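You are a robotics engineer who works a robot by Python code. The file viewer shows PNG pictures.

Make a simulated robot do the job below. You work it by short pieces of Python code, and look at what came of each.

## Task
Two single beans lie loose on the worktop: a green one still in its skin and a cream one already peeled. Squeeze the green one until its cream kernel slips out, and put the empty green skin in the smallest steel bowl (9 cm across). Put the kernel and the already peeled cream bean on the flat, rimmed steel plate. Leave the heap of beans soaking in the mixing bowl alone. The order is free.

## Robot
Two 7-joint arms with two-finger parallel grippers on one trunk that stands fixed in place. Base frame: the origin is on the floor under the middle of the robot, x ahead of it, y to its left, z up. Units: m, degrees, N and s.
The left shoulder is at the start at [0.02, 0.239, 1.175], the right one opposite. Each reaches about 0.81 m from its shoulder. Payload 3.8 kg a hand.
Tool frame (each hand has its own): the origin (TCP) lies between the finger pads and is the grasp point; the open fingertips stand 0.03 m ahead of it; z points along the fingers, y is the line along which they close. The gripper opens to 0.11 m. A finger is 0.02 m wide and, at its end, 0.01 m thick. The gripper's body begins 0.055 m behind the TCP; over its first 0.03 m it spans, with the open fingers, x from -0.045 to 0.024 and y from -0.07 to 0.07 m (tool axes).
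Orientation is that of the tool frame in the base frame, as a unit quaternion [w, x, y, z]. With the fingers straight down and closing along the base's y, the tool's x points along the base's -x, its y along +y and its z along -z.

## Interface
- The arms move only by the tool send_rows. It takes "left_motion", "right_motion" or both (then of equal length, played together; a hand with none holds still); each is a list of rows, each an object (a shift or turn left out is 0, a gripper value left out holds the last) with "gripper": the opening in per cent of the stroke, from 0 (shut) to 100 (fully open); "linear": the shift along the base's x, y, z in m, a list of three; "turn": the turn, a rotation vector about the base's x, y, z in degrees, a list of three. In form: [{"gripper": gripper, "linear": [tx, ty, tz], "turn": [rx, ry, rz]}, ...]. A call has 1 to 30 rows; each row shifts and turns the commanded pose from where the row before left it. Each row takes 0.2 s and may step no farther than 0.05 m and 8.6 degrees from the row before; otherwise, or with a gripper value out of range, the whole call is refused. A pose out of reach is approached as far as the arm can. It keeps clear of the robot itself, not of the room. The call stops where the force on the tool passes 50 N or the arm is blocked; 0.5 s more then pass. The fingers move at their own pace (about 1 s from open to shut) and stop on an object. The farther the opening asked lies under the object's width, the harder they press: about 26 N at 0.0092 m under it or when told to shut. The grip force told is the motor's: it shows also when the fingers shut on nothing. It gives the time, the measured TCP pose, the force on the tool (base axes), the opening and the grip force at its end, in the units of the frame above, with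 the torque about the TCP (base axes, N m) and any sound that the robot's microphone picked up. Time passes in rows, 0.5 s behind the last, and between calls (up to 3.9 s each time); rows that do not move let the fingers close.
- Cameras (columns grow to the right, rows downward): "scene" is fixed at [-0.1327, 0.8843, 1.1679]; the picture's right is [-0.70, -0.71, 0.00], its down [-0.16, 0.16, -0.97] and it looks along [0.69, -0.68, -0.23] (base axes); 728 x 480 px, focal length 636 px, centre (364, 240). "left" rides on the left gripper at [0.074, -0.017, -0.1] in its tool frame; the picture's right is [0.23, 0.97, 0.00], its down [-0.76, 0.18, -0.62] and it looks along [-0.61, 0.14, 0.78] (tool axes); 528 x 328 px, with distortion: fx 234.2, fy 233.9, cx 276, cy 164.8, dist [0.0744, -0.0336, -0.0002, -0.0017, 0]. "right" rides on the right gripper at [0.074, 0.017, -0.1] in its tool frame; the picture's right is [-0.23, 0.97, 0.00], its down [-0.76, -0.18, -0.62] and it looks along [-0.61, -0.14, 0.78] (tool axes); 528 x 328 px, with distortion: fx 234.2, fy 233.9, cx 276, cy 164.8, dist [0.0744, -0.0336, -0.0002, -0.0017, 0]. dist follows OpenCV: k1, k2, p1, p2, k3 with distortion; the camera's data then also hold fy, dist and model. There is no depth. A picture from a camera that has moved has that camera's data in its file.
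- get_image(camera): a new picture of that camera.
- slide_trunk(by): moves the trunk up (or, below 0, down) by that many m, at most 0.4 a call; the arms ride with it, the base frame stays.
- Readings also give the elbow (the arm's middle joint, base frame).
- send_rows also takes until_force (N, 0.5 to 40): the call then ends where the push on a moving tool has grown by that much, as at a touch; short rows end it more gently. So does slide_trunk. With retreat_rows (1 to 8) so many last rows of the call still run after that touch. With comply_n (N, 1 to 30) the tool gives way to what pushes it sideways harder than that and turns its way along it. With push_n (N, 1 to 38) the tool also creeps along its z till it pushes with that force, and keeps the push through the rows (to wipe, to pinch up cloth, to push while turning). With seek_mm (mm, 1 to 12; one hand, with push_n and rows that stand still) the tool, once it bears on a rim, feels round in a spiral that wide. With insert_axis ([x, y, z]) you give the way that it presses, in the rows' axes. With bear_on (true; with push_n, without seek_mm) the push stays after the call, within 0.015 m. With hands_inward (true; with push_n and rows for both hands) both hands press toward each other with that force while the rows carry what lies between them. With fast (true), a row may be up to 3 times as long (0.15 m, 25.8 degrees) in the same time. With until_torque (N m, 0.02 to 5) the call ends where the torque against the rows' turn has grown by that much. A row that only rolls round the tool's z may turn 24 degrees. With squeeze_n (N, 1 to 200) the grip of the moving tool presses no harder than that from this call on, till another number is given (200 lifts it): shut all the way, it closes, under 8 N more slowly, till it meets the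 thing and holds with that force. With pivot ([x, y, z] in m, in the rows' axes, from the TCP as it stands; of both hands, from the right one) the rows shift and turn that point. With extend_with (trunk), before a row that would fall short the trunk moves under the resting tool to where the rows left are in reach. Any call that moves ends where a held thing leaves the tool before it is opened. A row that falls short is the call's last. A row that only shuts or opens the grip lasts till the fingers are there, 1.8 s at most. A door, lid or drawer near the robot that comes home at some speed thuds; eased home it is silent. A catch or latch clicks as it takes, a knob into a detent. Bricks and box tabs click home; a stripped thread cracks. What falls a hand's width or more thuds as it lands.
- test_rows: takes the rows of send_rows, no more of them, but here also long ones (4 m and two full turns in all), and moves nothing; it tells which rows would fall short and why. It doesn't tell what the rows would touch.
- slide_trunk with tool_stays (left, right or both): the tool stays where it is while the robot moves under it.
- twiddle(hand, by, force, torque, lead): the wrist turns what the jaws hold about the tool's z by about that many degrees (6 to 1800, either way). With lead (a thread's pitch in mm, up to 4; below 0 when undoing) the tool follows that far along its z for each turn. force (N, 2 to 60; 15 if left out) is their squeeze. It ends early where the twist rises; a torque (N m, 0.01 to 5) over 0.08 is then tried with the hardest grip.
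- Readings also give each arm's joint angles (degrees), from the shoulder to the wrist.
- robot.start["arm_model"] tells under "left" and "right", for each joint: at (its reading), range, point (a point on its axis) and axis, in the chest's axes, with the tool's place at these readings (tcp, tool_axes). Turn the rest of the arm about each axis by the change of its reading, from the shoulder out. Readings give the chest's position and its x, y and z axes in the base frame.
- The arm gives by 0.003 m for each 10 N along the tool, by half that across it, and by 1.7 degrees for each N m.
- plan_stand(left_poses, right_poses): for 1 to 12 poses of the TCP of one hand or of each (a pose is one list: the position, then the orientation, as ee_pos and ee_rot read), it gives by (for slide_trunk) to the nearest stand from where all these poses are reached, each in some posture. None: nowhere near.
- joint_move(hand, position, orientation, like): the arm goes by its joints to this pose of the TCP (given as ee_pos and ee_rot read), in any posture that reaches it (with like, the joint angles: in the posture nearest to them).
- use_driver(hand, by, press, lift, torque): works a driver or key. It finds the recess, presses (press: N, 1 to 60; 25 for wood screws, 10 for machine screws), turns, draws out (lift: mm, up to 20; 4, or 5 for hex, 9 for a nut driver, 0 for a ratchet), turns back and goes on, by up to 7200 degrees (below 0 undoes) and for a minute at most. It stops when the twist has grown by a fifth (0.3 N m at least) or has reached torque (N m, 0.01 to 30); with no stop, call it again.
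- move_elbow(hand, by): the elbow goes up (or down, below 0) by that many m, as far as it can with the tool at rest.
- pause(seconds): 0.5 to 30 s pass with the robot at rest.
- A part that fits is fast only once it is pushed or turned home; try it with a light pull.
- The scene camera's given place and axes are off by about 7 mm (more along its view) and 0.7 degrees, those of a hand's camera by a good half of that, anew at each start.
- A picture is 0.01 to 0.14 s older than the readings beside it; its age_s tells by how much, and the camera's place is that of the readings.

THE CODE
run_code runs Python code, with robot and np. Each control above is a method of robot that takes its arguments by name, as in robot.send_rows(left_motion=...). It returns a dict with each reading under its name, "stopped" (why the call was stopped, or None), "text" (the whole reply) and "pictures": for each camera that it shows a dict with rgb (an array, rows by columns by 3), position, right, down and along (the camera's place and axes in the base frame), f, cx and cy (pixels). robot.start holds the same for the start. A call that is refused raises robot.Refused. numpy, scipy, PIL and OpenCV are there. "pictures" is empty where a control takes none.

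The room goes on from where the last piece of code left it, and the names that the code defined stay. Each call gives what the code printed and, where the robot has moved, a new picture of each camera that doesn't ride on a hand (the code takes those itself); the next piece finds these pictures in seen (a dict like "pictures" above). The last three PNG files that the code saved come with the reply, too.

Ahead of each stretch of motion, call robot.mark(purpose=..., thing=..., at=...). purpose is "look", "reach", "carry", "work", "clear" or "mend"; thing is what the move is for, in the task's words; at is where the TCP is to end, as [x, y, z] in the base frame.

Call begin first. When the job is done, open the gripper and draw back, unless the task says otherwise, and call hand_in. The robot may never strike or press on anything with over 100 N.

Request:
begin()

```text
The code runs in /workdir/runs/start0.
t: 0.0
left_ee_pos: [0.405, 0.4196, 1.2141]
left_ee_rot: [0.0, 0.0, 1.0, -0.001]
left_force: [0.0, -0.2, -1.1]
left_wrist_torque: [0.02, 0.0, -0.02]
left_width: 0.1099
left_grip_force: 0.1
left_joint angles: [-20.4, 127.9, 30.3, 88.9, 125.2, -94.7, 17.3]
left_elbow: [0.116, 0.4837, 1.3624]
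right_ee_pos: [0.4217, 0.0186, 1.2182]
right_ee_rot: [0.0, 0.0, 1.0, 0.001]
right_force: [-0.6, -0.6, 0.6]
right_wrist_torque: [0.01, 0.01, -0.04]
right_width: 0.1101
right_grip_force: 0.1
right_joint angles: [106.4, 3.9, -69.0, 74.2, -79.1, 115.2, -104.2]
right_elbow: [0.3263, -0.231, 1.2776]
trunk travel left (down, up): [-0.272, 0.298]
chest position: [0.0008, -0.0001, 1.1758]
chest axes: [[1.0, 0.0, 0.0], [0.0, 1.0, 0.0], [0.0, 0.0, 1.0]]
at 0 s; pictures: scene
```

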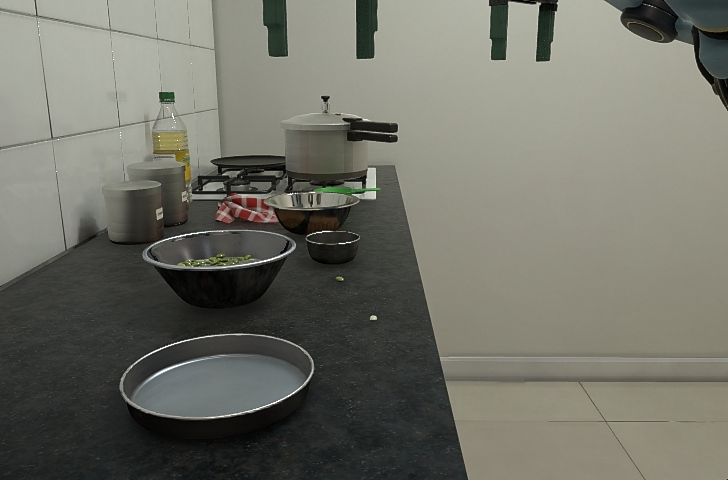

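```python
from PIL import Image
import cv2
print(robot.start.keys())
def save(pic,name,scale=1,crop=None):
    im=Image.fromarray(pic['rgb'] if isinstance(pic,dict) else pic)
    if crop: im=im.crop(crop)
    if scale!=1: im=im.resize((int(im.width*scale),int(im.height*scale)),Image.LANCZOS)
    im.save(name)
P={}
for c in ['scene','left','right']:
    r=robot.get_image(camera=c)
    p=r['pictures'][c]; P[c]=p
    print(c,{k:v for k,v in p.items() if k!='rgb'})
    save(p,c+'.png',2)
print(robot.start['arm_model'])
```

```text
dict_keys(['stopped', 'text', 't', 'left_ee_pos', 'left_ee_rot', 'left_force', 'left_wrist_torque', 'left_width', 'left_grip_force', 'left_joint angles', 'left_elbow', 'right_ee_pos', 'right_ee_rot', 'right_force', 'right_wrist_torque', 'right_width', 'right_grip_force', 'right_joint angles', 'right_elbow', 'trunk travel left (down, up)', 'chest position', 'chest axes', 'pictures', 'arm_model'])
scene {'position': array([-0.1327,  0.8843,  1.1679]), 'right': array([-0.7034, -0.7108,  0.    ]), 'down': array([-0.1627,  0.161 , -0.9734]), 'along': array([ 0.6919, -0.6848, -0.2289]), 'f': 635.5, 'cx': 364.0, 'cy': 240.0, 'age_s': 0.088}
left {'position': array([0.333 , 0.4029, 1.3143]), 'right': array([-2.276e-01,  9.737e-01,  5.000e-04]), 'down': array([0.7603, 0.1774, 0.6249]), 'along': array([ 0.6084,  0.1426, -0.7807]), 'f': 234.2, 'cx': 276.0, 'cy': 164.8, 'fy': 233.9, 'dist': array([ 0.0744, -0.0336, -0.0002, -0.0017,  0.    ]), 'model': 'radial', 'age_s': 0.023}
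right {'position': array([0.3476, 0.0354, 1.319 ]), 'right': array([2.273e-01, 9.738e-01, 2.000e-04]), 'down': array([ 0.7611, -0.1777,  0.6239]), 'along': array([ 0.6076, -0.1417, -0.7816]), 'f': 234.2, 'cx': 276.0, 'cy': 164.8, 'fy': 233.9, 'dist': array([ 0.0744, -0.0336, -0.0002, -0.0017,  0.    ]), 'model': 'radial', 'age_s': 0.021}
{'left': {'at': [-20.37, 127.91, 30.26, 88.94, 125.17, -94.73, 17.27], 'range': [[-66.0, 170.0], [-23.0, 147.0], [-147.0, 147.0], [2.0, 144.0], [-164.0, 164.0], [-115.0, 115.0], [-172.0, 172.0]], 'point': [[0.02, 0.1698, 0.0], [0.02, 0.2388, 0.0], [0.0407, 0.3151, 0.0557], [0.117, 0.484, 0.1878], [0.2135, 0.4794, 0.2127], [0.4061, 0.4197, 0.2294], [0.4061, 0.4197, 0.1744]], 'axis': [[0.0, -1.0, 0.0], [0.9374, 0.0, -0.3482], [-0.2139, -0.789, -0.576], [0.2352, 0.5307, -0.8143], [-0.9519, 0.2951, -0.0827], [-0.296, -0.9552, -0.0005], [-0.0004, -0.0004, 1.0]], 'slides': [False, False, False, False, False, False, False], 'tcp': [0.4062, 0.4198, 0.0394], 'tool_axes': [[-1.0, -0.0009, -0.0004], [-0.0009, 1.0, 0.0004], [0.0004, 0.0004, -1.0]]}, 'right': {'at': [106.36, 3.9, -68.97, 74.16, -79.08, 115.16, -104.24], 'range': [[-66.0, 170.0], [-23.0, 147.0], [-147.0, 147.0], [2.0, 144.0], [-164.0, 164.0], [-115.0, 115.0], [-172.0, 172.0]], 'point': [[0.02, -0.1698, 0.0], [0.02, -0.2388, 0.0], [0.1126, -0.2454, 0.0272], [0.3274, -0.2332, 0.1013], [0.3762, -0.1591, 0.1469], [0.4213, 0.0184, 0.2329], [0.4213, 0.0184, 0.1779]], 'axis': [[0.0, -1.0, 0.0], [0.2816, 0.0, -0.9595], [0.9573, -0.0681, 0.2809], [-0.2863, -0.358, 0.8887], [0.2227, 0.8773, 0.4252], [-0.9692, 0.2461, 0.0], [0.0, 0.0001, -1.0]], 'slides': [False, False, False, False, False, False, False], 'tcp': [0.4213, 0.0184, 0.0429], 'tool_axes': [[-1.0, 0.0, 0.0], [0.0, 1.0, 0.0001], [0.0,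 0.0001, -1.0]]}}
at 0 s; pictures: scene.png, left.png, right.png
```

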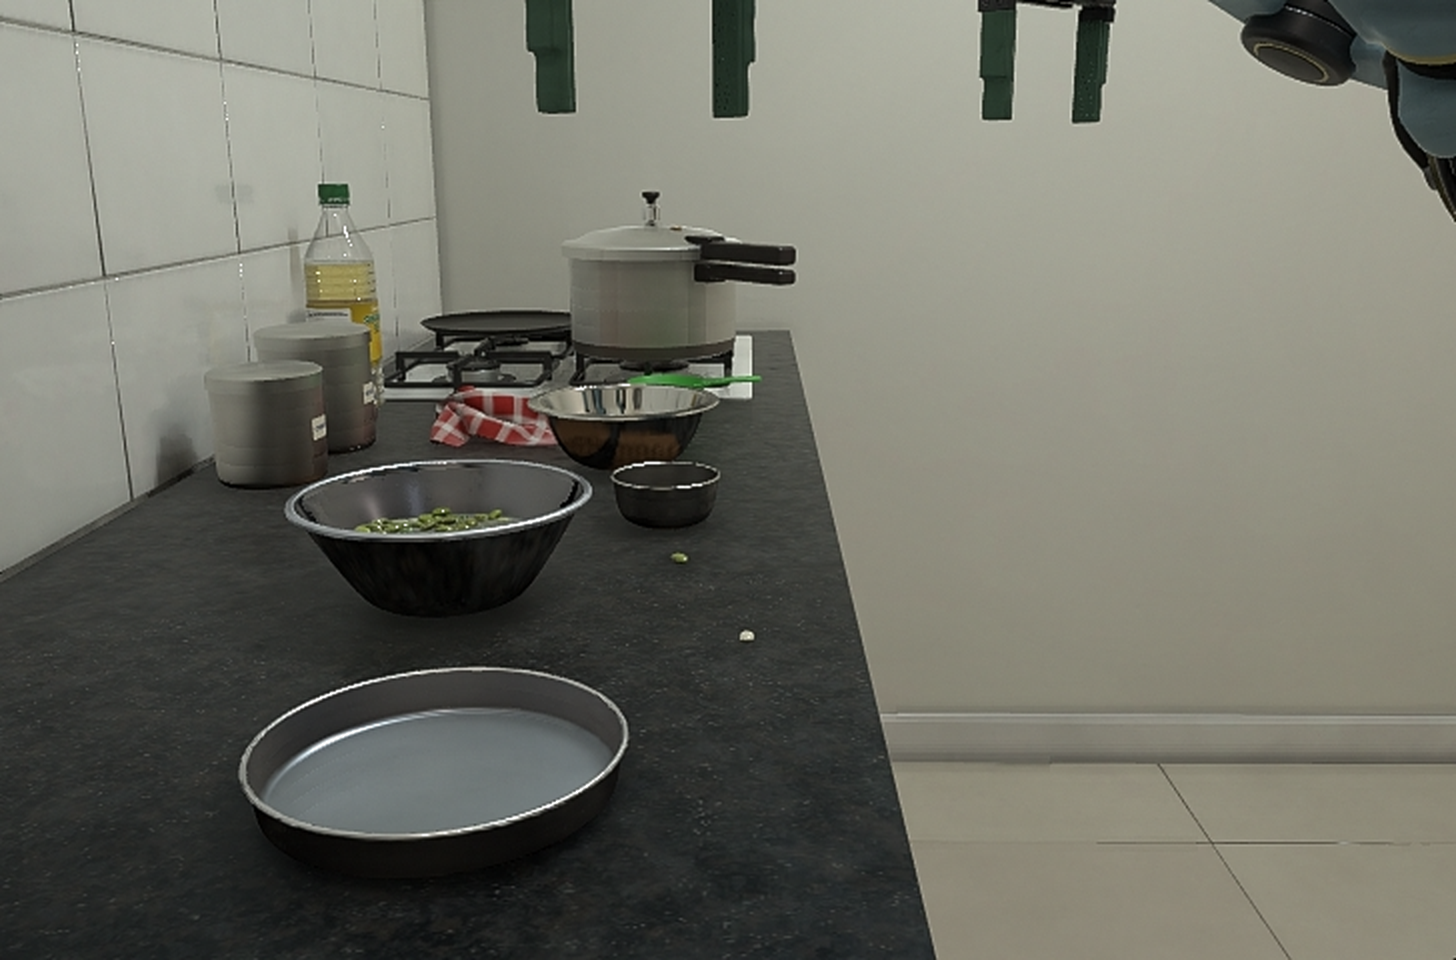

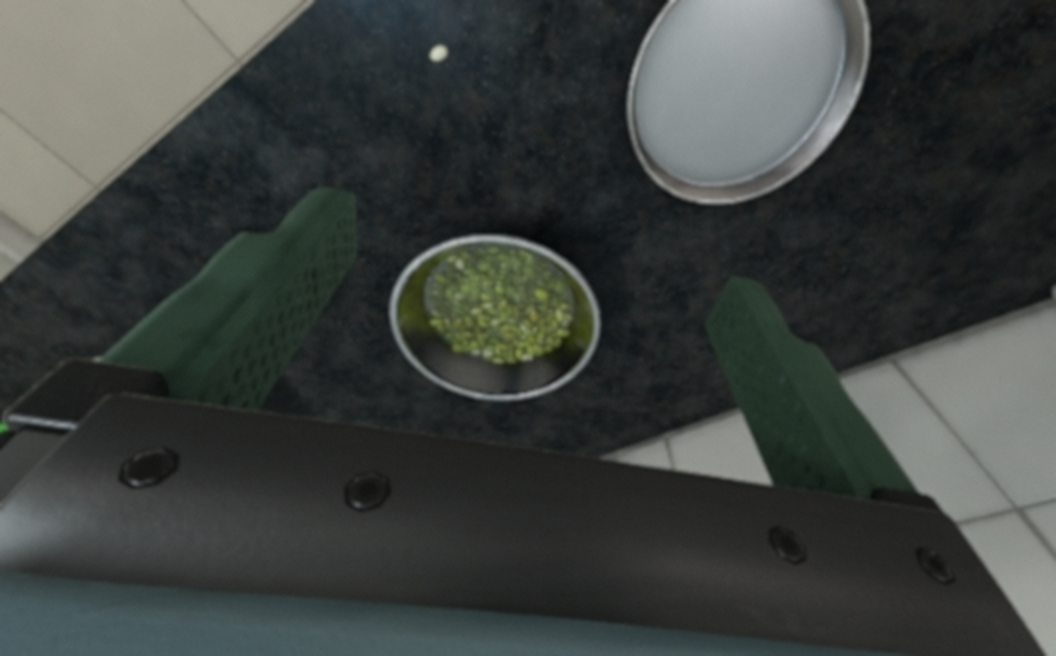

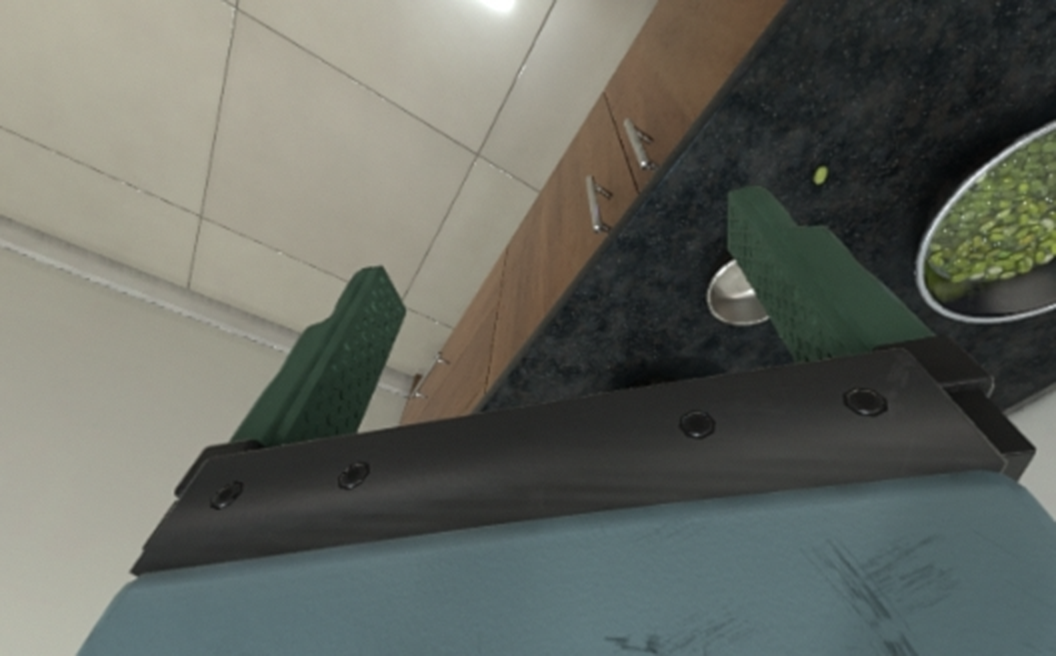

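```python
def ray(p,u,v):
    if 'dist' in p:
        K=np.array([[p['f'],0,p['cx']],[0,p['fy'],p['cy']],[0,0,1]])
        x,y=cv2.undistortPointsIter(np.array([[[u,v]]],float),K,np.array(p['dist']),None,None,(3,100,1e-9))[0,0]
    else:
        x,y=(u-p['cx'])/p['f'],(v-p['cy'])/p['f']
    d=p['along']+x*p['right']+y*p['down']
    return np.array(p['position']),d/np.linalg.norm(d)
def proj(p,X):
    X=np.atleast_2d(X)-p['position']
    c=np.stack([X@p['right'],X@p['down'],X@p['along']],1)
    K=np.array([[p['f'],0,p['cx']],[0,p.get('fy',p['f']),p['cy']],[0,0,1]])
    uv,_=cv2.projectPoints(c,np.zeros(3),np.zeros(3),K,np.array(p.get('dist',np.zeros(5)),float))
    return uv[:,0]
def tri(rays):
    A=np.zeros((3,3));b=np.zeros(3)
    for o,d in rays:
        M=np.eye(3)-np.outer(d,d);A+=M;b+=M@o
    X=np.linalg.solve(A,b)
    return X,[np.linalg.norm(np.cross(X-o,d)) for o,d in rays]
def onz(p,u,v,z):
    o,d=ray(p,u,v);return o+d*(z-o[2])/d[2]
np.set_printoptions(precision=4,suppress=True)
print(tri([ray(P['scene'],373.3,317.5),ray(P['left'],218.8,26.2)]))
print(tri([ray(P['scene'],339.5,278.5),ray(P['right'],410,87.3)]))
def zoom(p,u,v,r=20,s=10):
    im=Image.fromarray(p['rgb']).crop((int(u-r),int(v-r),int(u+r),int(v+r))).resize((2*r*s,2*r*s),Image.BICUBIC)
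    return np.array(im)
save(np.vstack([np.hstack([zoom(P['scene'],373,317),zoom(P['scene'],339,278)]),np.hstack([zoom(P['left'],219,26),zoom(P['right'],410,87)])]),'z.png')
save(P['scene'],'s2.png',4,(100,170,420,450))
```

```text
(array([0.4156, 0.3284, 0.881 ]), [np.float64(0.0027268078117064346), np.float64(0.00272680781170645)])
(array([0.5673, 0.2423, 0.8816]), [np.float64(0.002541915468622111), np.float64(0.0025419154686221242)])
at 0 s; pictures: z.png, s2.png
```

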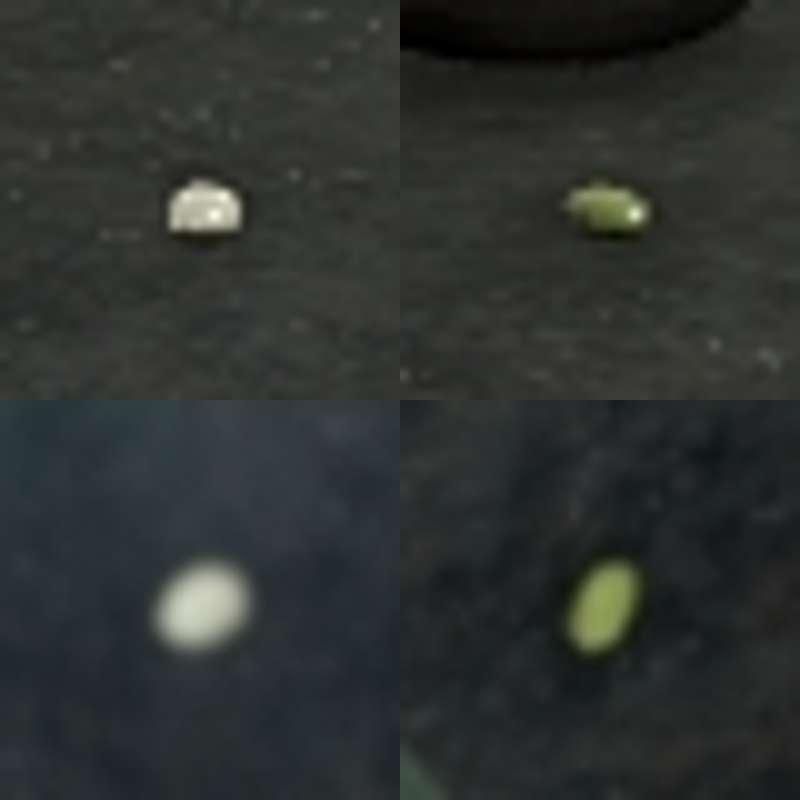

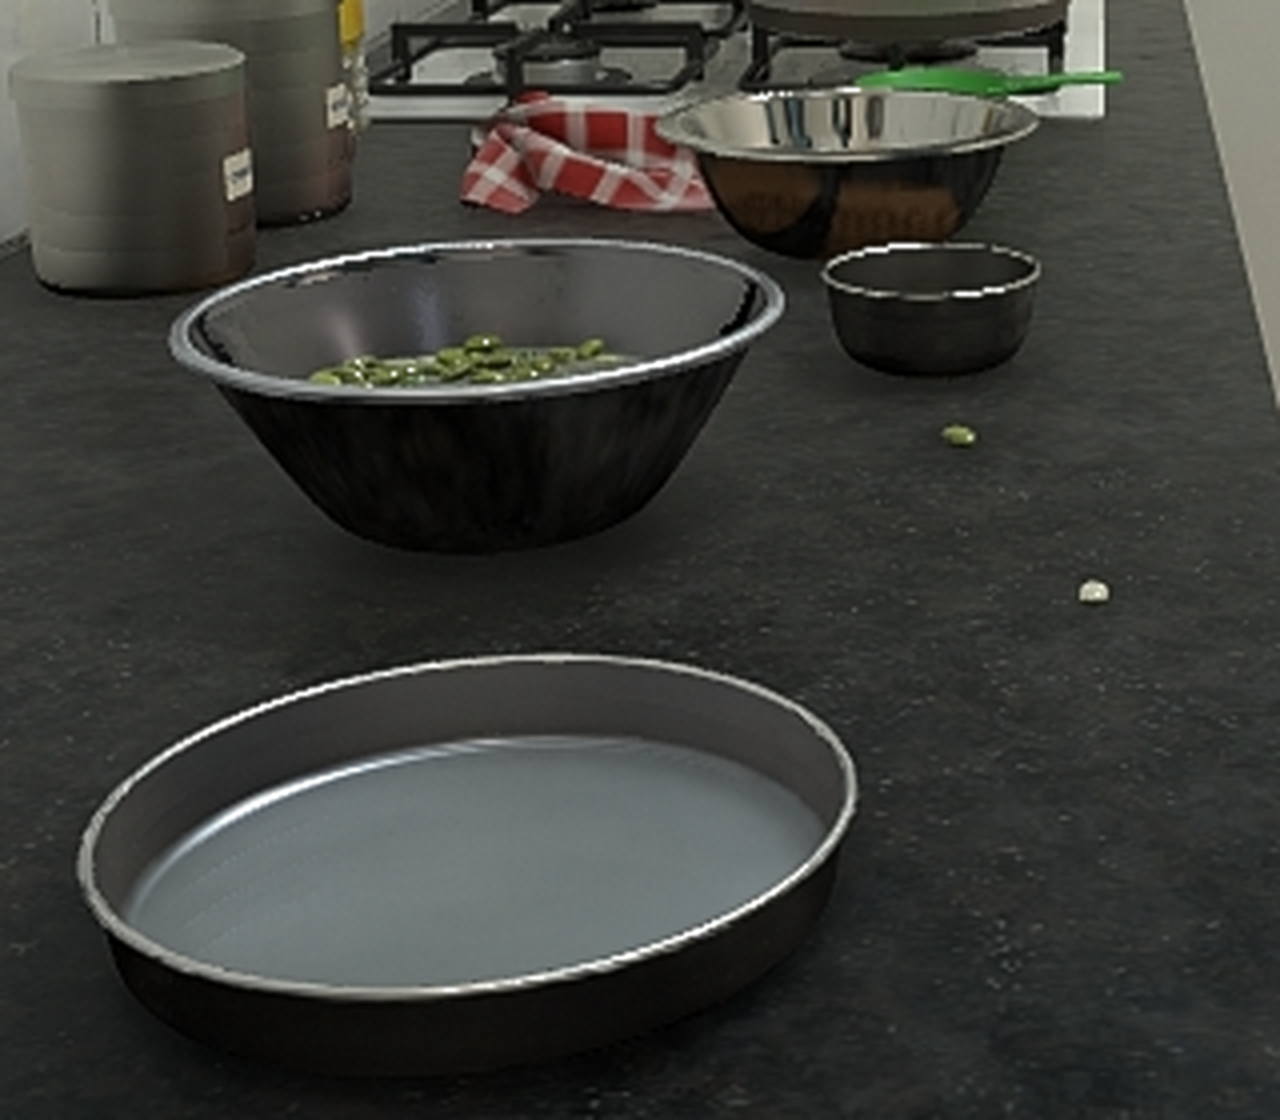

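```python
from scipy.optimize import least_squares
def fitcirc(obs,x0):
    def res(x):
        r=[]
        for p,pts in obs:
            for u,v in pts:
                X=onz(p,u,v,x[2]); 
                ang=np.arctan2(X[1]-x[1],X[0]-x[0])
                th=np.linspace(0,2*np.pi,1500)
                C=np.stack([x[0]+x[3]*np.cos(th),x[1]+x[3]*np.sin(th),np.full_like(th,x[2])],1)
                uv=proj(p,C)
                dd=np.linalg.norm(uv-[u,v],axis=1); i=dd.argmin()
                t=uv[(i+1)%1499]-uv[i-1 if i>0 else -2]; t/=np.linalg.norm(t)
                e=np.array([u,v])-uv[i]
                r.append(t[0]*e[1]-t[1]*e[0])
        return r
    s=least_squares(res,x0,diff_step=1e-4)
    return s.x,np.abs(s.fun).max()
S=lambda pts:[(100+u/4-.5,170+v/4-.5) for u,v in pts]
H=lambda pts:[(u/2-.5,v/2-.5) for u,v in pts]
print('plate',fitcirc([(P['scene'],S([(82,870),(130,772),(250,708),(400,670),(560,657),(700,672),(810,718),(853,790),(820,858),(700,932),(550,978),(400,993),(250,980),(130,938)])),(P['left'],H([(629,105),(640,160),(670,192),(715,203),(770,190),(825,143),(860,85),(868,35),(667,3),(641,48)]))],[.35,.55,.91,.1]))
print('mix',fitcirc([(P['scene'],S([(170,340),(230,282),(350,254),(500,241),(650,247),(750,270),(787,300),(740,347),(600,385),(430,401),(280,391)])),(P['left'],H([(390,315),(420,255),(490,235),(560,258),(600,320),(565,383),(500,400),(430,376)]))],[.6,.4,.95,.1]))
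print('small',fitcirc([(P['scene'],S([(823,272),(860,251),(930,244),(1000,249),(1040,268),(1000,290),(930,296),(860,290)])),(P['right'],H([(708,295),(716,270),(730,261),(716,315),(740,324),(765,320)]))],[.66,.17,.92,.045]))
for uv in [(467,479),(395,166),(440,357)]: print('edge',onz(P['scene'],*uv,.877))
for uv in [(0,289),(105,230)]: print('wall',onz(P['scene'],*uv,.877))
# bean orientation
for p,pts in [(P['right'],[(410+1.9,87-3.8),(410-1.2,87+5)]),(P['right'],[(410-2.6,87-.5),(410+3,87+1.7)]),(P['left'],[(219+3.8,26-2.8),(219-3.6,26+3.7)]),(P['left'],[(219-2.6,26-2.6),(219+3,26+3.6)])]:
    a,b=[onz(p,*q,.881) for q in pts]; print(a,b,np.linalg.norm(a-b),np.degrees(np.arctan2(*(b-a)[[1,0]])))
```

```text
plate (array([0.3879, 0.5727, 0.8955, 0.093 ]), np.float64(2.524913228729902))
mix (array([0.6273, 0.4157, 0.9524, 0.1045]), np.float64(2.3982809865455206))
small (array([0.6473, 0.1784, 0.9252, 0.05  ]), np.float64(2.937045599652068))
edge [0.1199 0.5228 0.877 ]
edge [ 1.5704 -0.9741  0.877 ]
edge [0.2792 0.3567 0.877 ]
wall [0.9031 0.6304 0.877 ]
wall [1.2036 0.3427 0.877 ]
[0.558 0.243 0.881] [0.5741 0.2397 0.881 ] 0.01643846805589181 -11.843126665001712
[0.5624 0.2359 0.881 ] [0.5693 0.2463 0.881 ] 0.012487444195480847 56.77043569368542
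[0.4121 0.3361 0.881 ] [0.4237 0.3254 0.881 ] 0.01581904915735555 -42.65555370845725
[0.4147 0.3264 0.881 ] [0.421  0.3355 0.881 ] 0.011098816923537308 55.2843749480917
at 0 s; pictures: none, as the robot has not moved
```

```python
from scipy.spatial.transform import Rotation as R, Slerp
def Rq(q): return R.from_quat([q[1],q[2],q[3],q[0]])
def qR(r): x,y,z,w=r.as_quat(); return [float(w),float(x),float(y),float(z)]
DOWN=Rq([0,0,1,0])
def ori(yaw,lean=0):
    # lean>0: fingers point outward along the yawed +x
    return R.from_euler('z',yaw,degrees=True)*R.from_euler('y',-lean,degrees=True)*DOWN
st=dict(robot.start)
def rows_to(wps,Rt=None,grip=None,n=None,vmax=0.04,g0=None,rspan=(0,1),gspan=(0,1),start=None):
    p0=np.array(st['left_ee_pos']) if start is None else np.array(start[0]); R0=Rq(st['left_ee_rot']) if start is None else start[1]
    pts=np.array([p0]+[np.array(w,float) for w in wps])
    # Bezier through control points
    from math import comb
    t=np.linspace(0,1,400);k=len(pts)-1
    B=sum(comb(k,i)*((1-t)**(k-i)*t**i)[:,None]*pts[i] for i in range(k+1))
    s=np.r_[0,np.cumsum(np.linalg.norm(np.diff(B,axis=0),axis=1))];L=s[-1]
    rv=np.zeros(3) if Rt is None else (Rt*R0.inv()).as_rotvec(degrees=True)
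    if n is None: n=int(max(3,np.ceil(1.5*L/vmax),np.ceil(1.5*np.linalg.norm(rv)/8/(rspan[1]-rspan[0]))))
    u=np.linspace(0,1,n+1);u=3*u**2-2*u**3
    Q=np.stack([np.interp(u*L,s,B[:,j]) for j in range(3)],1)
    ur=np.clip((u-rspan[0])/(rspan[1]-rspan[0]),0,1); ug=np.clip((u-gspan[0])/(gspan[1]-gspan[0]),0,1)
    if g0 is None: g0=min(100,st['left_width']/0.11*100)
    rows=[]
    for i in range(n):
        r={'linear':[float(a) for a in Q[i+1]-Q[i]],'turn':[float(a) for a in rv*(ur[i+1]-ur[i])]}
        if grip is not None and ug[i+1]>0: r['gripper']=float(grip)
        rows.append(r)
    return rows
def go(rows,**kw):
    global st
    r=robot.send_rows(left_motion=rows,**kw); st=r
    print({k:r[k] for k in r if k.startswith('left_') or k in('stopped','t')})
    ex=[l for l in r['text'].split('\n') if not l.startswith(('left_','right_','chest','trunk','t:'))]
    print(ex)
    return r
print(robot.test_rows(left_motion=rows_to([(0.416,0.329,0.975)],ori(-42),30))['text'])
for nm,p,o in [('cream',(0.416,0.329,0.906),ori(-42)),('green',(0.567,0.242,0.906),ori(-15)),('plate',(0.388,0.573,0.908),ori(-15)),('plate',(0.388,0.573,0.908),ori(-42)),('bowl',(0.647,0.178,0.925),ori(-15)),('bowl',(0.647,0.178,0.925),ori(-15,15)),('bowl',(0.647,0.178,0.98),ori(-15,15))]:
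    rv=(o*Rq(st['left_ee_rot']).inv()).as_rotvec(degrees=True)
    print(nm,robot.test_rows(left_motion=[{'linear':list(np.array(p)-st['left_ee_pos']),'turn':list(rv)}])['text'])
save(P['left'],'l.png',4,(120,60,440,220))
```

```text
every row is in reach
cream every row is in reach
green left hand would fall short: row 1 (row 1: joint 1, 2 at its end (1 is at the shoulder); short by 0.075 m and 3.0 degrees; another posture of the arm reaches the last pose; with extend_with the robot looks for a place from which the rows are in reach)
plate every row is in reach
plate every row is in reach
bowl left hand would fall short: row 1 (row 1: joint 1, 2 at its end (1 is at the shoulder); short by 0.169 m and 6.0 degrees; no clear posture reaches the last pose from here; it does with the tool turned by [15.0, -26.0, 0.0] degrees about the base axes; with extend_with the robot looks for a place from which the rows are in reach)
bowl left hand would fall short: row 1 (row 1: joint 1, 2 at its end (1 is at the shoulder); short by 0.132 m and 6.0 degrees; another posture of the arm reaches the last pose; with extend_with the robot looks for a place from which the rows are in reach)
bowl left hand would fall short: row 1 (row 1: joint 1, 2 at its end (1 is at the shoulder); short by 0.112 m and 6.0 degrees; another posture of the arm reaches the last pose; with extend_with the robot looks for a place from which the rows are in reach)
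at 0 s; pictures: scene, l.png
```

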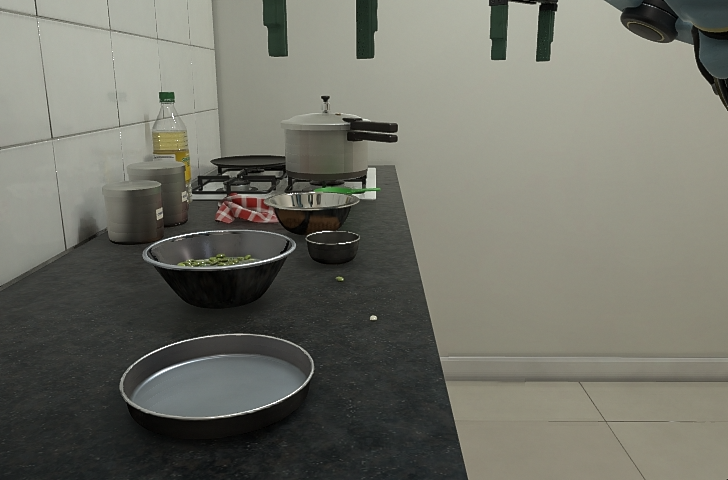

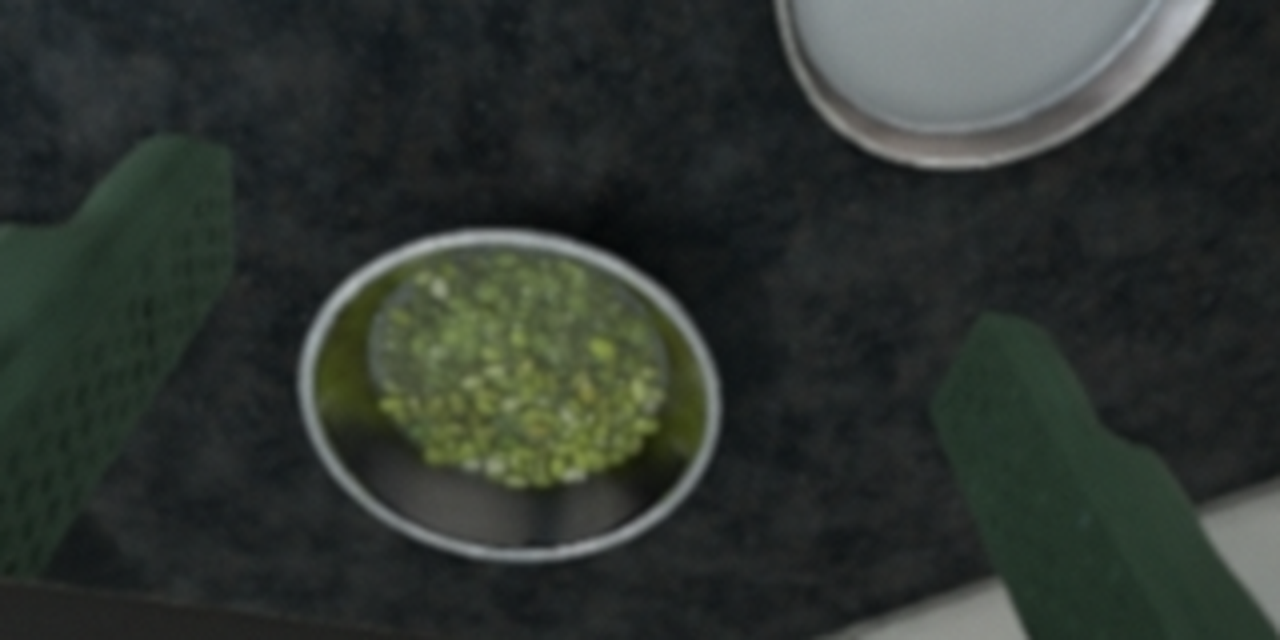

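```python
AM=robot.start['arm_model']
def fk(q,hand='left',chest=None):
    m=AM[hand]; chest=np.array(st['chest position']) if chest is None else np.array(chest)
    T=np.eye(4);pts=[]
    for i in range(7):
        a=np.array(m['axis'][i]);a=a/np.linalg.norm(a);p=np.array(m['point'][i])
        pts.append(T[:3,:3]@p+T[:3,3]+chest)
        Rm=R.from_rotvec(a*np.radians(q[i]-m['at'][i])).as_matrix()
        M=np.eye(4);M[:3,:3]=Rm;M[:3,3]=p-Rm@p
        T=T@M
    return T[:3,:3]@np.array(m['tcp'])+T[:3,3]+chest,R.from_matrix(T[:3,:3]@np.array(m['tool_axes']).T),np.array(pts)
def ik(p,o,hand='left',N=25,chest=None,seed=0):
    rg=np.array(AM[hand]['range']);rng=np.random.default_rng(seed);out=[]
    for k in range(N):
        q0=rng.uniform(rg[:,0],rg[:,1])
        def res(q):
            a,b,_=fk(q,hand,chest);return np.r_[(a-p)*5,(b*o.inv()).as_rotvec()]
        s=least_squares(res,q0,bounds=(rg[:,0],rg[:,1]),max_nfev=60)
        if s.cost<1e-7: out.append((np.minimum(s.x-rg[:,0],rg[:,1]-s.x).min(),s.x,fk(s.x,hand,chest)[2][3]))
    out.sort(key=lambda a:-a[0]);return out
for nm,p,o in [('creamH',(0.416,0.329,0.975),ori(-42)),('green',(0.567,0.242,0.906),ori(-15)),('plate',(0.388,0.573,0.908),ori(-15)),('bowl',(0.64,0.18,0.925),ori(-15,15))]:
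    print(nm)
    for m,q,e in ik(np.array(p),o)[:7]: print('  ',round(m,1),q.round(0),e.round(3))
```

```text
creamH
   14.5 [-45. 132.  26. 110. 112. -57.  -3.] [0.2   0.468 1.318]
   13.9 [  64.   62.  -59.  110.   81. -101.    2.] [0.184 0.511 1.112]
   6.2 [  53.   57.  -43.  110.   76. -109.    0.] [0.186 0.498 1.076]
   3.4 [  49.   55.  -39.  110.   74. -112.   -1.] [0.187 0.493 1.063]
   2.2 [ 130.  -19.  145.  110. -123.  -47. -100.] [0.274 0.147 1.356]
   1.8 [130. -19. 145. 110.  57.  47.  80.] [0.274 0.149 1.357]
   1.4 [ 128.  -22.  142.  110. -120.  -50. -102.] [0.276 0.137 1.347]
green
   24.6 [ 74.  31. -75.  66.  75. -90.  18.] [0.302 0.381 1.102]
   16.0 [ 65.  27. -56.  66.  61. -99.  15.] [0.297 0.366 1.064]
   13.6 [  62.   26.  -51.   66.   56. -101.   13.] [0.295 0.359 1.054]
   13.5 [  62.   26.  -51.   66.   56. -101.   13.] [0.295 0.359 1.053]
   11.4 [  89.   31. -104.   66.  -85.   76. -161.] [0.311 0.381 1.164]
   9.8 [  59.   23.  -42.   66.   49. -105.   10.] [0.293 0.346 1.037]
   6.0 [ 106.   22. -141.   66.  127.  -58.   12.] [0.322 0.34  1.237]
plate
   28.5 [ 37.  78. -40.  83.  81. -87. -14.] [0.091 0.55  1.121]
   24.9 [ 77.   2.  89.  83. 103.  90.  80.] [0.334 0.279 1.106]
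   20.5 [-45. 111.  13.  83. 111. -59. -17.] [0.127 0.538 1.24 ]
   20.2 [ 23.  71. -17.  83.  72. -95. -16.] [0.091 0.541 1.082]
   14.1 [  20.   65.   -7.   83.   64. -101.  -18.] [0.095 0.529 1.054]
   10.3 [  19.   61.   -1.   83. -121.  105.  160.] [0.1   0.52  1.037]
   5.5 [  19.   56.    5.   83. -128.  109.  156.] [0.108 0.506 1.016]
bowl
   42.0 [ 80.  22. -84.  55.  76. -73.  19.] [0.328 0.33  1.127]
   28.4 [ 67.  16. -50.  55.  49. -87.  12.] [0.319 0.306 1.068]
   17.8 [ 57.  -5.  -0.  55.   0. -97. -11.] [0.306 0.21  1.025]
   11.1 [  94.   20. -115.   55.  -78.   59. -161.] [0.334 0.321 1.185]
   10.8 [  80.   22.  -82.   55. -105.   73. -161.] [0.327 0.33  1.125]
   10.7 [ 102.   14. -136.   55.  124.  -50.   14.] [0.336 0.297 1.221]
   1.6 [105. -21. 145.  55.  55.  49. 144.] [0.324 0.141 1.231]
at 0 s; pictures: none, as the robot has not moved
```

```python
def iknear(p,o,q0,hand='left'):
    rg=np.array(AM[hand]['range'])
    def res(q):
        a,b,_=fk(q,hand);return np.r_[(a-p)*50,10*(b*o.inv()).as_rotvec(),(q-q0)*1e-4]
    return least_squares(res,np.array(q0,float),bounds=(rg[:,0],rg[:,1])).x
q1=iknear(np.array([0.416,0.329,0.985]),ori(-42),np.array([75,64,-72,110,85,-95,3.]))
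print(q1)
q0=np.array(st['left_joint angles'])
for t in np.linspace(0,1,11):
    a,b,pts=fk(q0+(q1-q0)*t);print(round(t,1),a,b.as_matrix()[:,2],pts[3])
```

```text
[ 75.5024  63.9259 -72.1088 109.8105  85.6412 -96.6561   2.6412]
0.0 [0.4072 0.4196 1.2153] [ 0.0011 -0.0007 -1.    ] [0.1179 0.4839 1.3635]
0.1 [0.3782 0.4748 1.2002] [ 0.0164 -0.0044 -0.9999] [0.0813 0.5083 1.3445]
0.2 [0.3519 0.5134 1.1722] [ 0.0182 -0.0305 -0.9994] [0.0529 0.5285 1.3165]
0.3 [0.3332 0.5338 1.135 ] [ 0.0113 -0.0714 -0.9974] [0.035  0.5441 1.2822]
0.4 [0.3253 0.5363 1.0938] [-0.0017 -0.1171 -0.9931] [0.0289 0.5548 1.245 ]
0.5 [0.3283 0.5226 1.0544] [-0.019  -0.1567 -0.9875] [0.0348 0.5604 1.2087]
0.6 [0.3405 0.4954 1.0212] [-0.0378 -0.1801 -0.9829] [0.0518 0.5609 1.1767]
0.7 [0.3586 0.4583 0.9974] [-0.0531 -0.1791 -0.9824] [0.0783 0.5564 1.1522]
0.8 [0.3791 0.4155 0.984 ] [-0.0574 -0.1489 -0.9872] [0.1114 0.5471 1.1375]
0.9 [0.3988 0.3711 0.9804] [-0.0422 -0.0883 -0.9952] [0.148  0.5335 1.1342]
1.0 [0.416 0.329 0.985] [ 0. -0. -1.] [0.1847 0.5159 1.1428]
at 0 s; pictures: none, as the robot has not moved
```

```python
robot.mark(purpose="reach",thing="already peeled cream bean",at=[0.416,0.329,0.908])
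r=robot.joint_move(hand='left',position=[0.416,0.329,1.0],orientation=qR(ori(-42)),like=[float(a) for a in q1]); st=r
print(r['text'])
def cam(c='left'): return robot.get_image(camera=c)['pictures'][c]
L1=cam(); save(L1,'l.png',2)
```

```text
t: 3.7
left_ee_pos: [0.4157, 0.3294, 1.0001]
left_ee_rot: [-0.001, 0.358, 0.934, 0.0]
left_force: [0.3, 0.1, -1.1]
left_wrist_torque: [0.0, 0.0, -0.01]
left_width: 0.1099
left_grip_force: 0.1
left_joint angles: [75.2, 63.3, -68.7, 109.5, 86.4, -99.8, 2.6]
left_elbow: [0.1884, 0.5146, 1.1411]
right_ee_pos: [0.4218, 0.0186, 1.2182]
right_ee_rot: [0.0, 0.0, 1.0, 0.001]
right_force: [-0.5, 0.3, 0.5]
right_wrist_torque: [0.01, 0.01, 0.03]
right_width: 0.1101
right_grip_force: 0.1
right_joint angles: [106.2, 3.8, -68.7, 74.1, -79.3, 115.4, -104.2]
right_elbow: [0.3289, -0.2349, 1.2775]
trunk travel left (down, up): [-0.272, 0.298]
chest position: [0.0008, 0.0, 1.1754]
chest axes: [[1.0, 0.0, 0.0], [0.0, 1.0, -0.0001], [0.0, 0.0001, 1.0]]
at 4 s; pictures: scene, l.png
```

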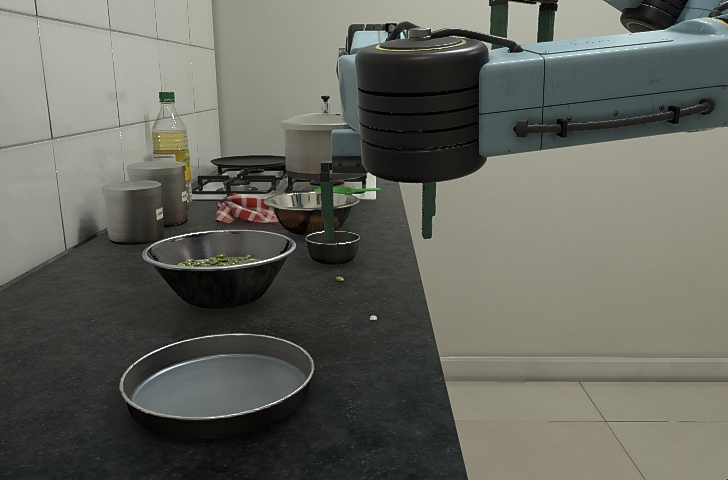

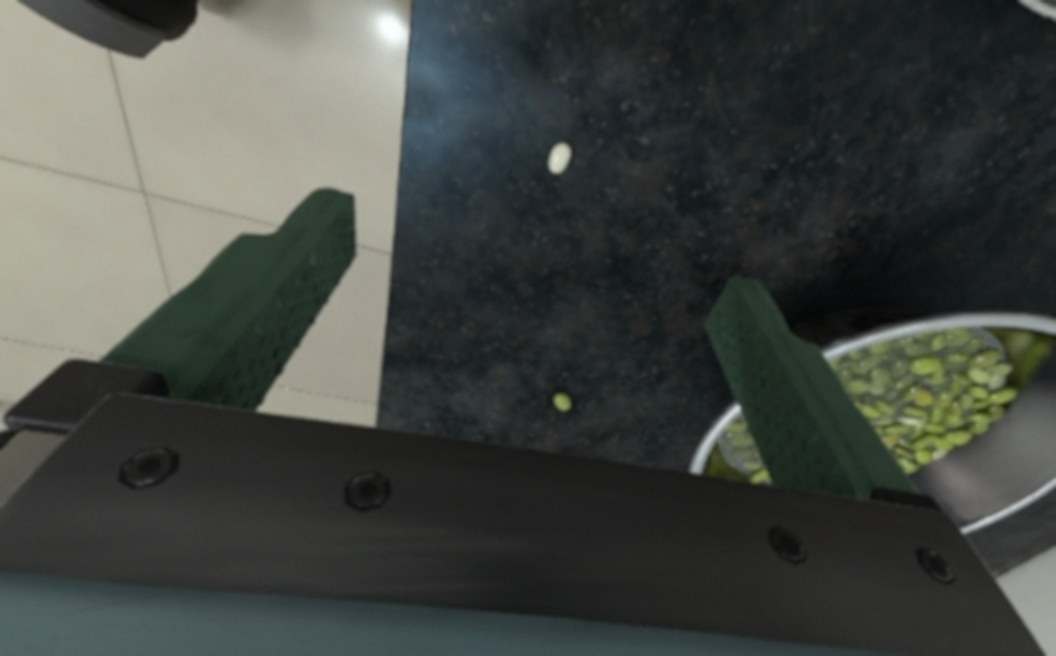

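```python
def avgcam(c='left',n=6):
    ps=[cam(c) for _ in range(n)];p=dict(ps[-1]);p['rgb']=np.mean([q['rgb'].astype(float) for q in ps],0).round().astype(np.uint8)
    p['tcp']=np.array(st['left_ee_pos']);p['R']=Rq(st['left_ee_rot']);p['w']=st['left_width'];return p
def blob(p,u,v,r=14,z=.88,ch=1):
    s=8
    u0,v0=int(u-r),int(v-r)
    g=cv2.resize(p['rgb'][v0:v0+2*r,u0:u0+2*r,ch].astype(np.float32),None,fx=s,fy=s,interpolation=cv2.INTER_CUBIC)
    bg=np.median(g);pk=np.percentile(g[r*s-12:r*s+12,r*s-12:r*s+12],60)
    m=(g>(bg+pk)/2).astype(np.uint8)
    cs,_=cv2.findContours(m,cv2.RETR_EXTERNAL,cv2.CHAIN_APPROX_NONE)
    c=max(cs,key=lambda c:cv2.pointPolygonTest(c,(r*s,r*s),True))[:,0]
    uv=(c+.5)/s-.5+[u0,v0]
    (cu,cv_),_,_=cv2.fitEllipse(uv.astype(np.float32))
    W=np.array([onz(p,a,b,z)[:2] for a,b in uv])*1000
    (x,y),(a,b),an=cv2.fitEllipse(W.astype(np.float32))
    return (cu,cv_),dict(xy=(round(x,1),round(y,1)),size=(round(a,1),round(b,1)),ang=round((an+90+90)%180-90,1))
L1=avgcam()
c0=blob(P['left'],219,26);c1=blob(L1,280,79);g1=blob(L1,281,201);g0=blob(P['right'],410,87)
print(c0,c1,g0,g1,sep='\n')
print(tri([ray(P['left'],*c0[0]),ray(L1,*c1[0])]))
print(tri([ray(P['right'],*g0[0]),ray(L1,*g1[0])]))
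def tips(p):
    w=p['w']/2
    return np.array([p['tcp']+p['R'].apply([x,y,.03]) for y in(-w,w) for x in(-.01,.01)])
def over(p,X,box,s=6):
    im=np.array(Image.fromarray(p['rgb']).crop(box).resize(((box[2]-box[0])*s,(box[3]-box[1])*s),Image.BICUBIC))
    im=(255*(im/255.)**.7).astype(np.uint8)
    for u,v in proj(p,X): cv2.circle(im,(int((u+.5-box[0])*s),int((v+.5-box[1])*s)),3,(255,0,0),-1)
    return im
save(over(L1,tips(L1),(140,60,400,220),5),'l.png')
S1=avgcam('scene');save(over(S1,tips(S1),(300,200,460,340),7),'s.png')
print(proj(L1,tips(L1)),proj(S1,tips(S1)))
```

```text
((218.72227478027344, 26.126161575317383), {'xy': (417.8, 330.0), 'size': (8.8, 14.1), 'ang': -50.6})
((279.1694030761719, 78.64305114746094), {'xy': (415.9, 332.0), 'size': (8.6, 13.7), 'ang': -50.3})
((409.8874816894531, 87.18750762939453), {'xy': (565.5, 240.9), 'size': (9.6, 15.5), 'ang': -4.6})
((280.56561279296875, 200.76693725585938), {'xy': (561.3, 255.3), 'size': (9.6, 15.8), 'ang': -11.5})
(array([0.4201, 0.3289, 0.8664]), [np.float64(0.0011637307704579819), np.float64(0.0011637307704579806)])
(array([0.5735, 0.2482, 0.8658]), [np.float64(0.0010387500727816461), np.float64(0.0010387500727817931)])
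[[186.3465 124.9536]
 [185.8234  94.2141]
 [351.3602 157.0765]
 [364.8486 132.3819]] [[413.0913 248.6162]
 [415.0554 252.4412]
 [327.47   249.6774]
 [327.3445 253.5532]]
at 4 s; pictures: l.png, s.png
```

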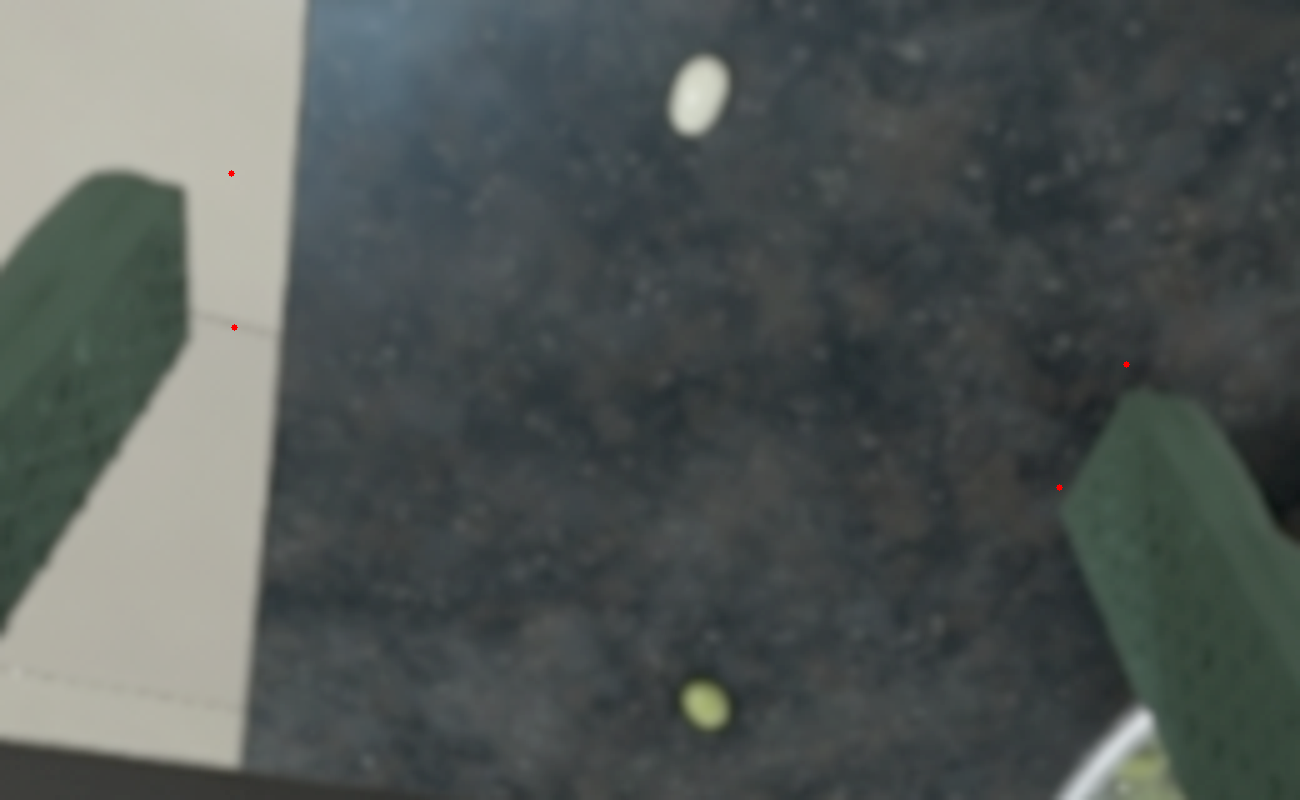

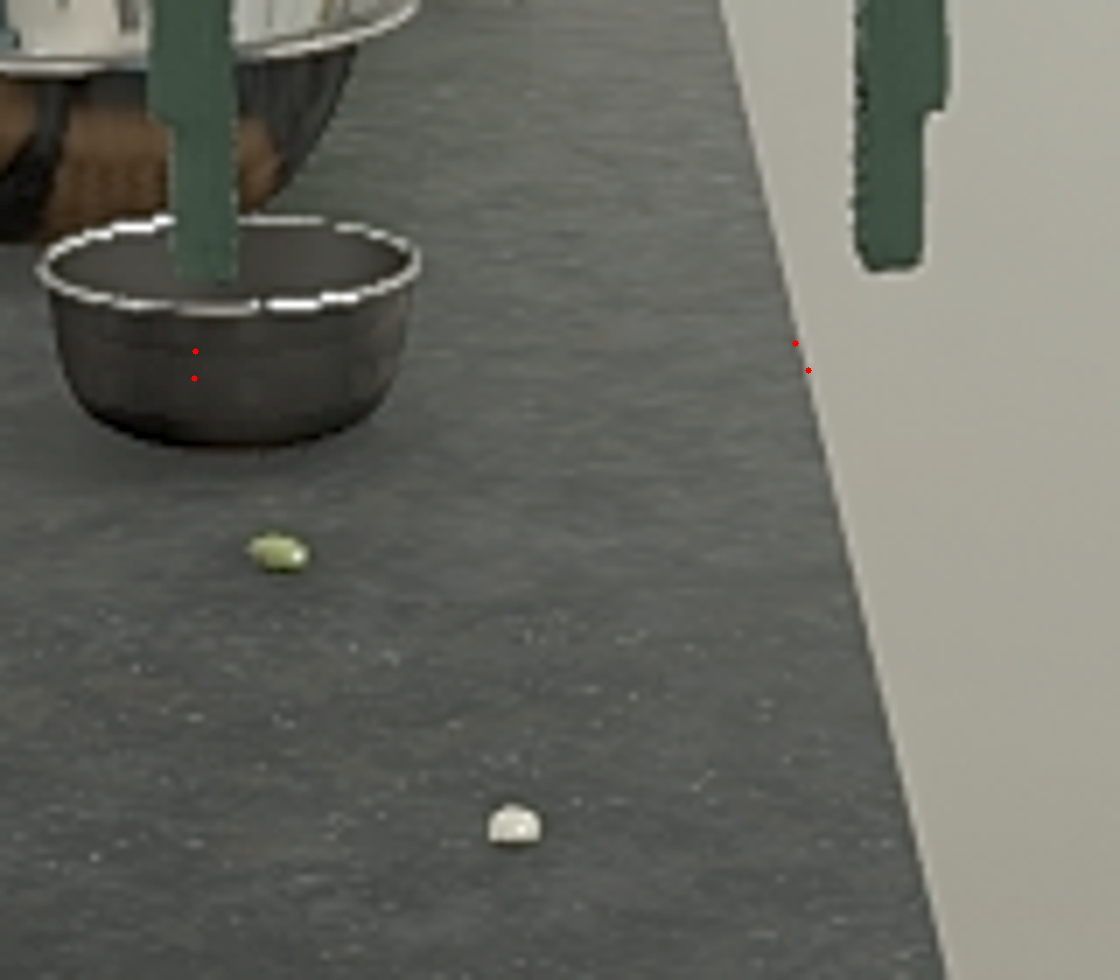

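```python
s0=robot.start
for c in('left','right'):
    P[c]['tcp']=np.array(s0[c+'_ee_pos']);P[c]['R']=Rq(s0[c+'_ee_rot']);P[c]['w']=s0[c+'_width']
def corr(p,e,hand):
    q=dict(p)
    if hand: dt=p['R'].apply(e[:3]);dr=R.from_rotvec(p['R'].apply(e[3:]))
    else: dt=e[:3];dr=R.from_rotvec(e[3:])
    q['position']=p['position']+dt
    for k in('right','down','along'): q[k]=dr.apply(p[k])
    return q
cS=blob(S1,373,317,10)[0];gS=blob(S1,339,278,10)[0];print(cS,gS)
def tipc(p): return np.array([p['tcp']+p['R'].apply([0,y,.03]) for y in(p['w']/2+.005,-p['w']/2-.005)])
OBS=[('left',L1,tips(L1),[(177.3,127.1),(176.5,96.9),(351.5,161.5),(366.3,137.3)],.7),
('right',P['right'],tips(P['right']),H([(406,310),(382,265),(729,250),(728,192)]),1),
('scene',S1,tips(S1)[[1,3]],[(421.9,238.4),(333.2,239.6)],.7),
('scene',P['scene'],np.vstack([tipc(P['left']),tipc(P['right'])]),H([(556.5,112.6),(731,116.6),(997.5,120),(1086,123)]),.8),
('scene',S1,'c',[cS],.5),('scene',S1,'g',[gS],.5),('left',P['left'],'c',[c0[0]],.5),('left',L1,'c',[c1[0]],.5),('left',L1,'g',[g1[0]],.5),('right',P['right'],'g',[g0[0]],.5)]
IDX={'scene':0,'left':6,'right':12}
def ba():
    def res(x):
        r=[]
        for c,p,X,uv,sg in OBS:
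            if isinstance(X,str): X={'c':np.r_[x[18:20],x[22]],'g':np.r_[x[20:22],x[22]+.0004]}[X]
            r+=list(((proj(corr(p,x[IDX[c]:IDX[c]+6],c!='scene'),X)-np.array(uv))/sg).ravel())
        r+=list(x[:18]/np.array([.007]*3+[.012]*3+([.004]*3+[.007]*3)*2))
        return r
    s=least_squares(res,np.r_[np.zeros(18),.42,.33,.57,.245,.866],x_scale=.001)
    print(s.x[:18].reshape(3,6),s.x[18:],np.sqrt(np.diag(np.linalg.inv(s.jac.T@s.jac)))[18:],s.fun.round(1),sep='\n');return s.x
E=ba()
CL=lambda p:corr(p,E[6:12],True);CS=lambda p:corr(p,E[:6],False);CR=lambda p:corr(p,E[12:18],True)
print(blob(CL(L1),280,79,z=E[22]),blob(CL(L1),281,201,z=E[22]),blob(CR(P['right']),410,87,z=E[22]))
```

```text
(372.95306396484375, 317.3331604003906) (339.6371154785156, 278.05877685546875)
[[ 0.0041 -0.0099 -0.0067  0.0143  0.0097  0.0145]
 [-0.0013  0.0021  0.0079 -0.0011 -0.0013 -0.0042]
 [ 0.0008  0.0004 -0.0033 -0.0002 -0.0004 -0.0039]]
[0.4216 0.3314 0.5742 0.2521 0.8624]
[0.0007 0.0007 0.0015 0.0012 0.0011]
[ 0.7  1.6  0.1 -1.3  0.   0.7 -0.7 -1.   0.5  1.1 -0.4 -0.6 -0.5  0.2
  0.3 -0.5  0.1 -0.  -0.3 -0.2  0.9  0.1  0.2  0.2 -0.5 -0.4 -0.1 -0.3
 -0.6 -0.2  0.4  0.6  0.2 -0.3 -0.3  0.1  0.3  0.5  0.1 -0.   0.6 -1.4
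 -1.   1.2  0.8  1.2 -0.3  0.5  2.  -0.2 -0.2 -0.6  0.2  0.1 -0.8 -0.
 -0.1 -0.6]
((279.1694030761719, 78.64305114746094), {'xy': (421.7, 331.4), 'size': (9.0, 14.3), 'ang': -50.1}) ((280.56561279296875, 200.76693725585938), {'xy': (574.2, 251.9), 'size': (10.1, 16.5), 'ang': -11.3}) ((409.8874816894531, 87.18750762939453), {'xy': (574.5, 252.1), 'size': (10.1, 16.3), 'ang': -4.3})
at 4 s; pictures: none, as the robot has not moved
```

```python
robot.mark(purpose="reach",thing="already peeled cream bean",at=[0.4216,0.3314,0.891])
go(rows_to([(0.4216,0.3314,0.96),(0.4216,0.3314,0.902)],ori(-50),22,n=7))
L2=avgcam();S2=avgcam('scene')
bc=np.r_[E[18:20],E[22]]
save(over(CL(L2),np.vstack([tips(L2),bc]),(210,60,340,180),7),'l.png')
save(over(CS(S2),np.vstack([tips(S2),bc]),(330,260,420,340),9),'s.png')
```

```text
{'stopped': None, 't': 5.4, 'left_ee_pos': [0.4209, 0.3306, 0.9013], 'left_ee_rot': [-0.001, 0.419, 0.908, -0.002], 'left_force': [0.2, -1.5, -0.2], 'left_wrist_torque': [0.02, -0.02, -0.02], 'left_width': 0.0246, 'left_grip_force': 0.1, 'left_joint angles': [64.9, 62.1, -72.9, 106.1, 77.7, -88.2, -7.3], 'left_elbow': [0.1839, 0.5117, 1.1072]}
["left joints allow a turn about the tool's z of: [160.0, -180.0]"]
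at 5 s; pictures: scene, l.png, s.png
```

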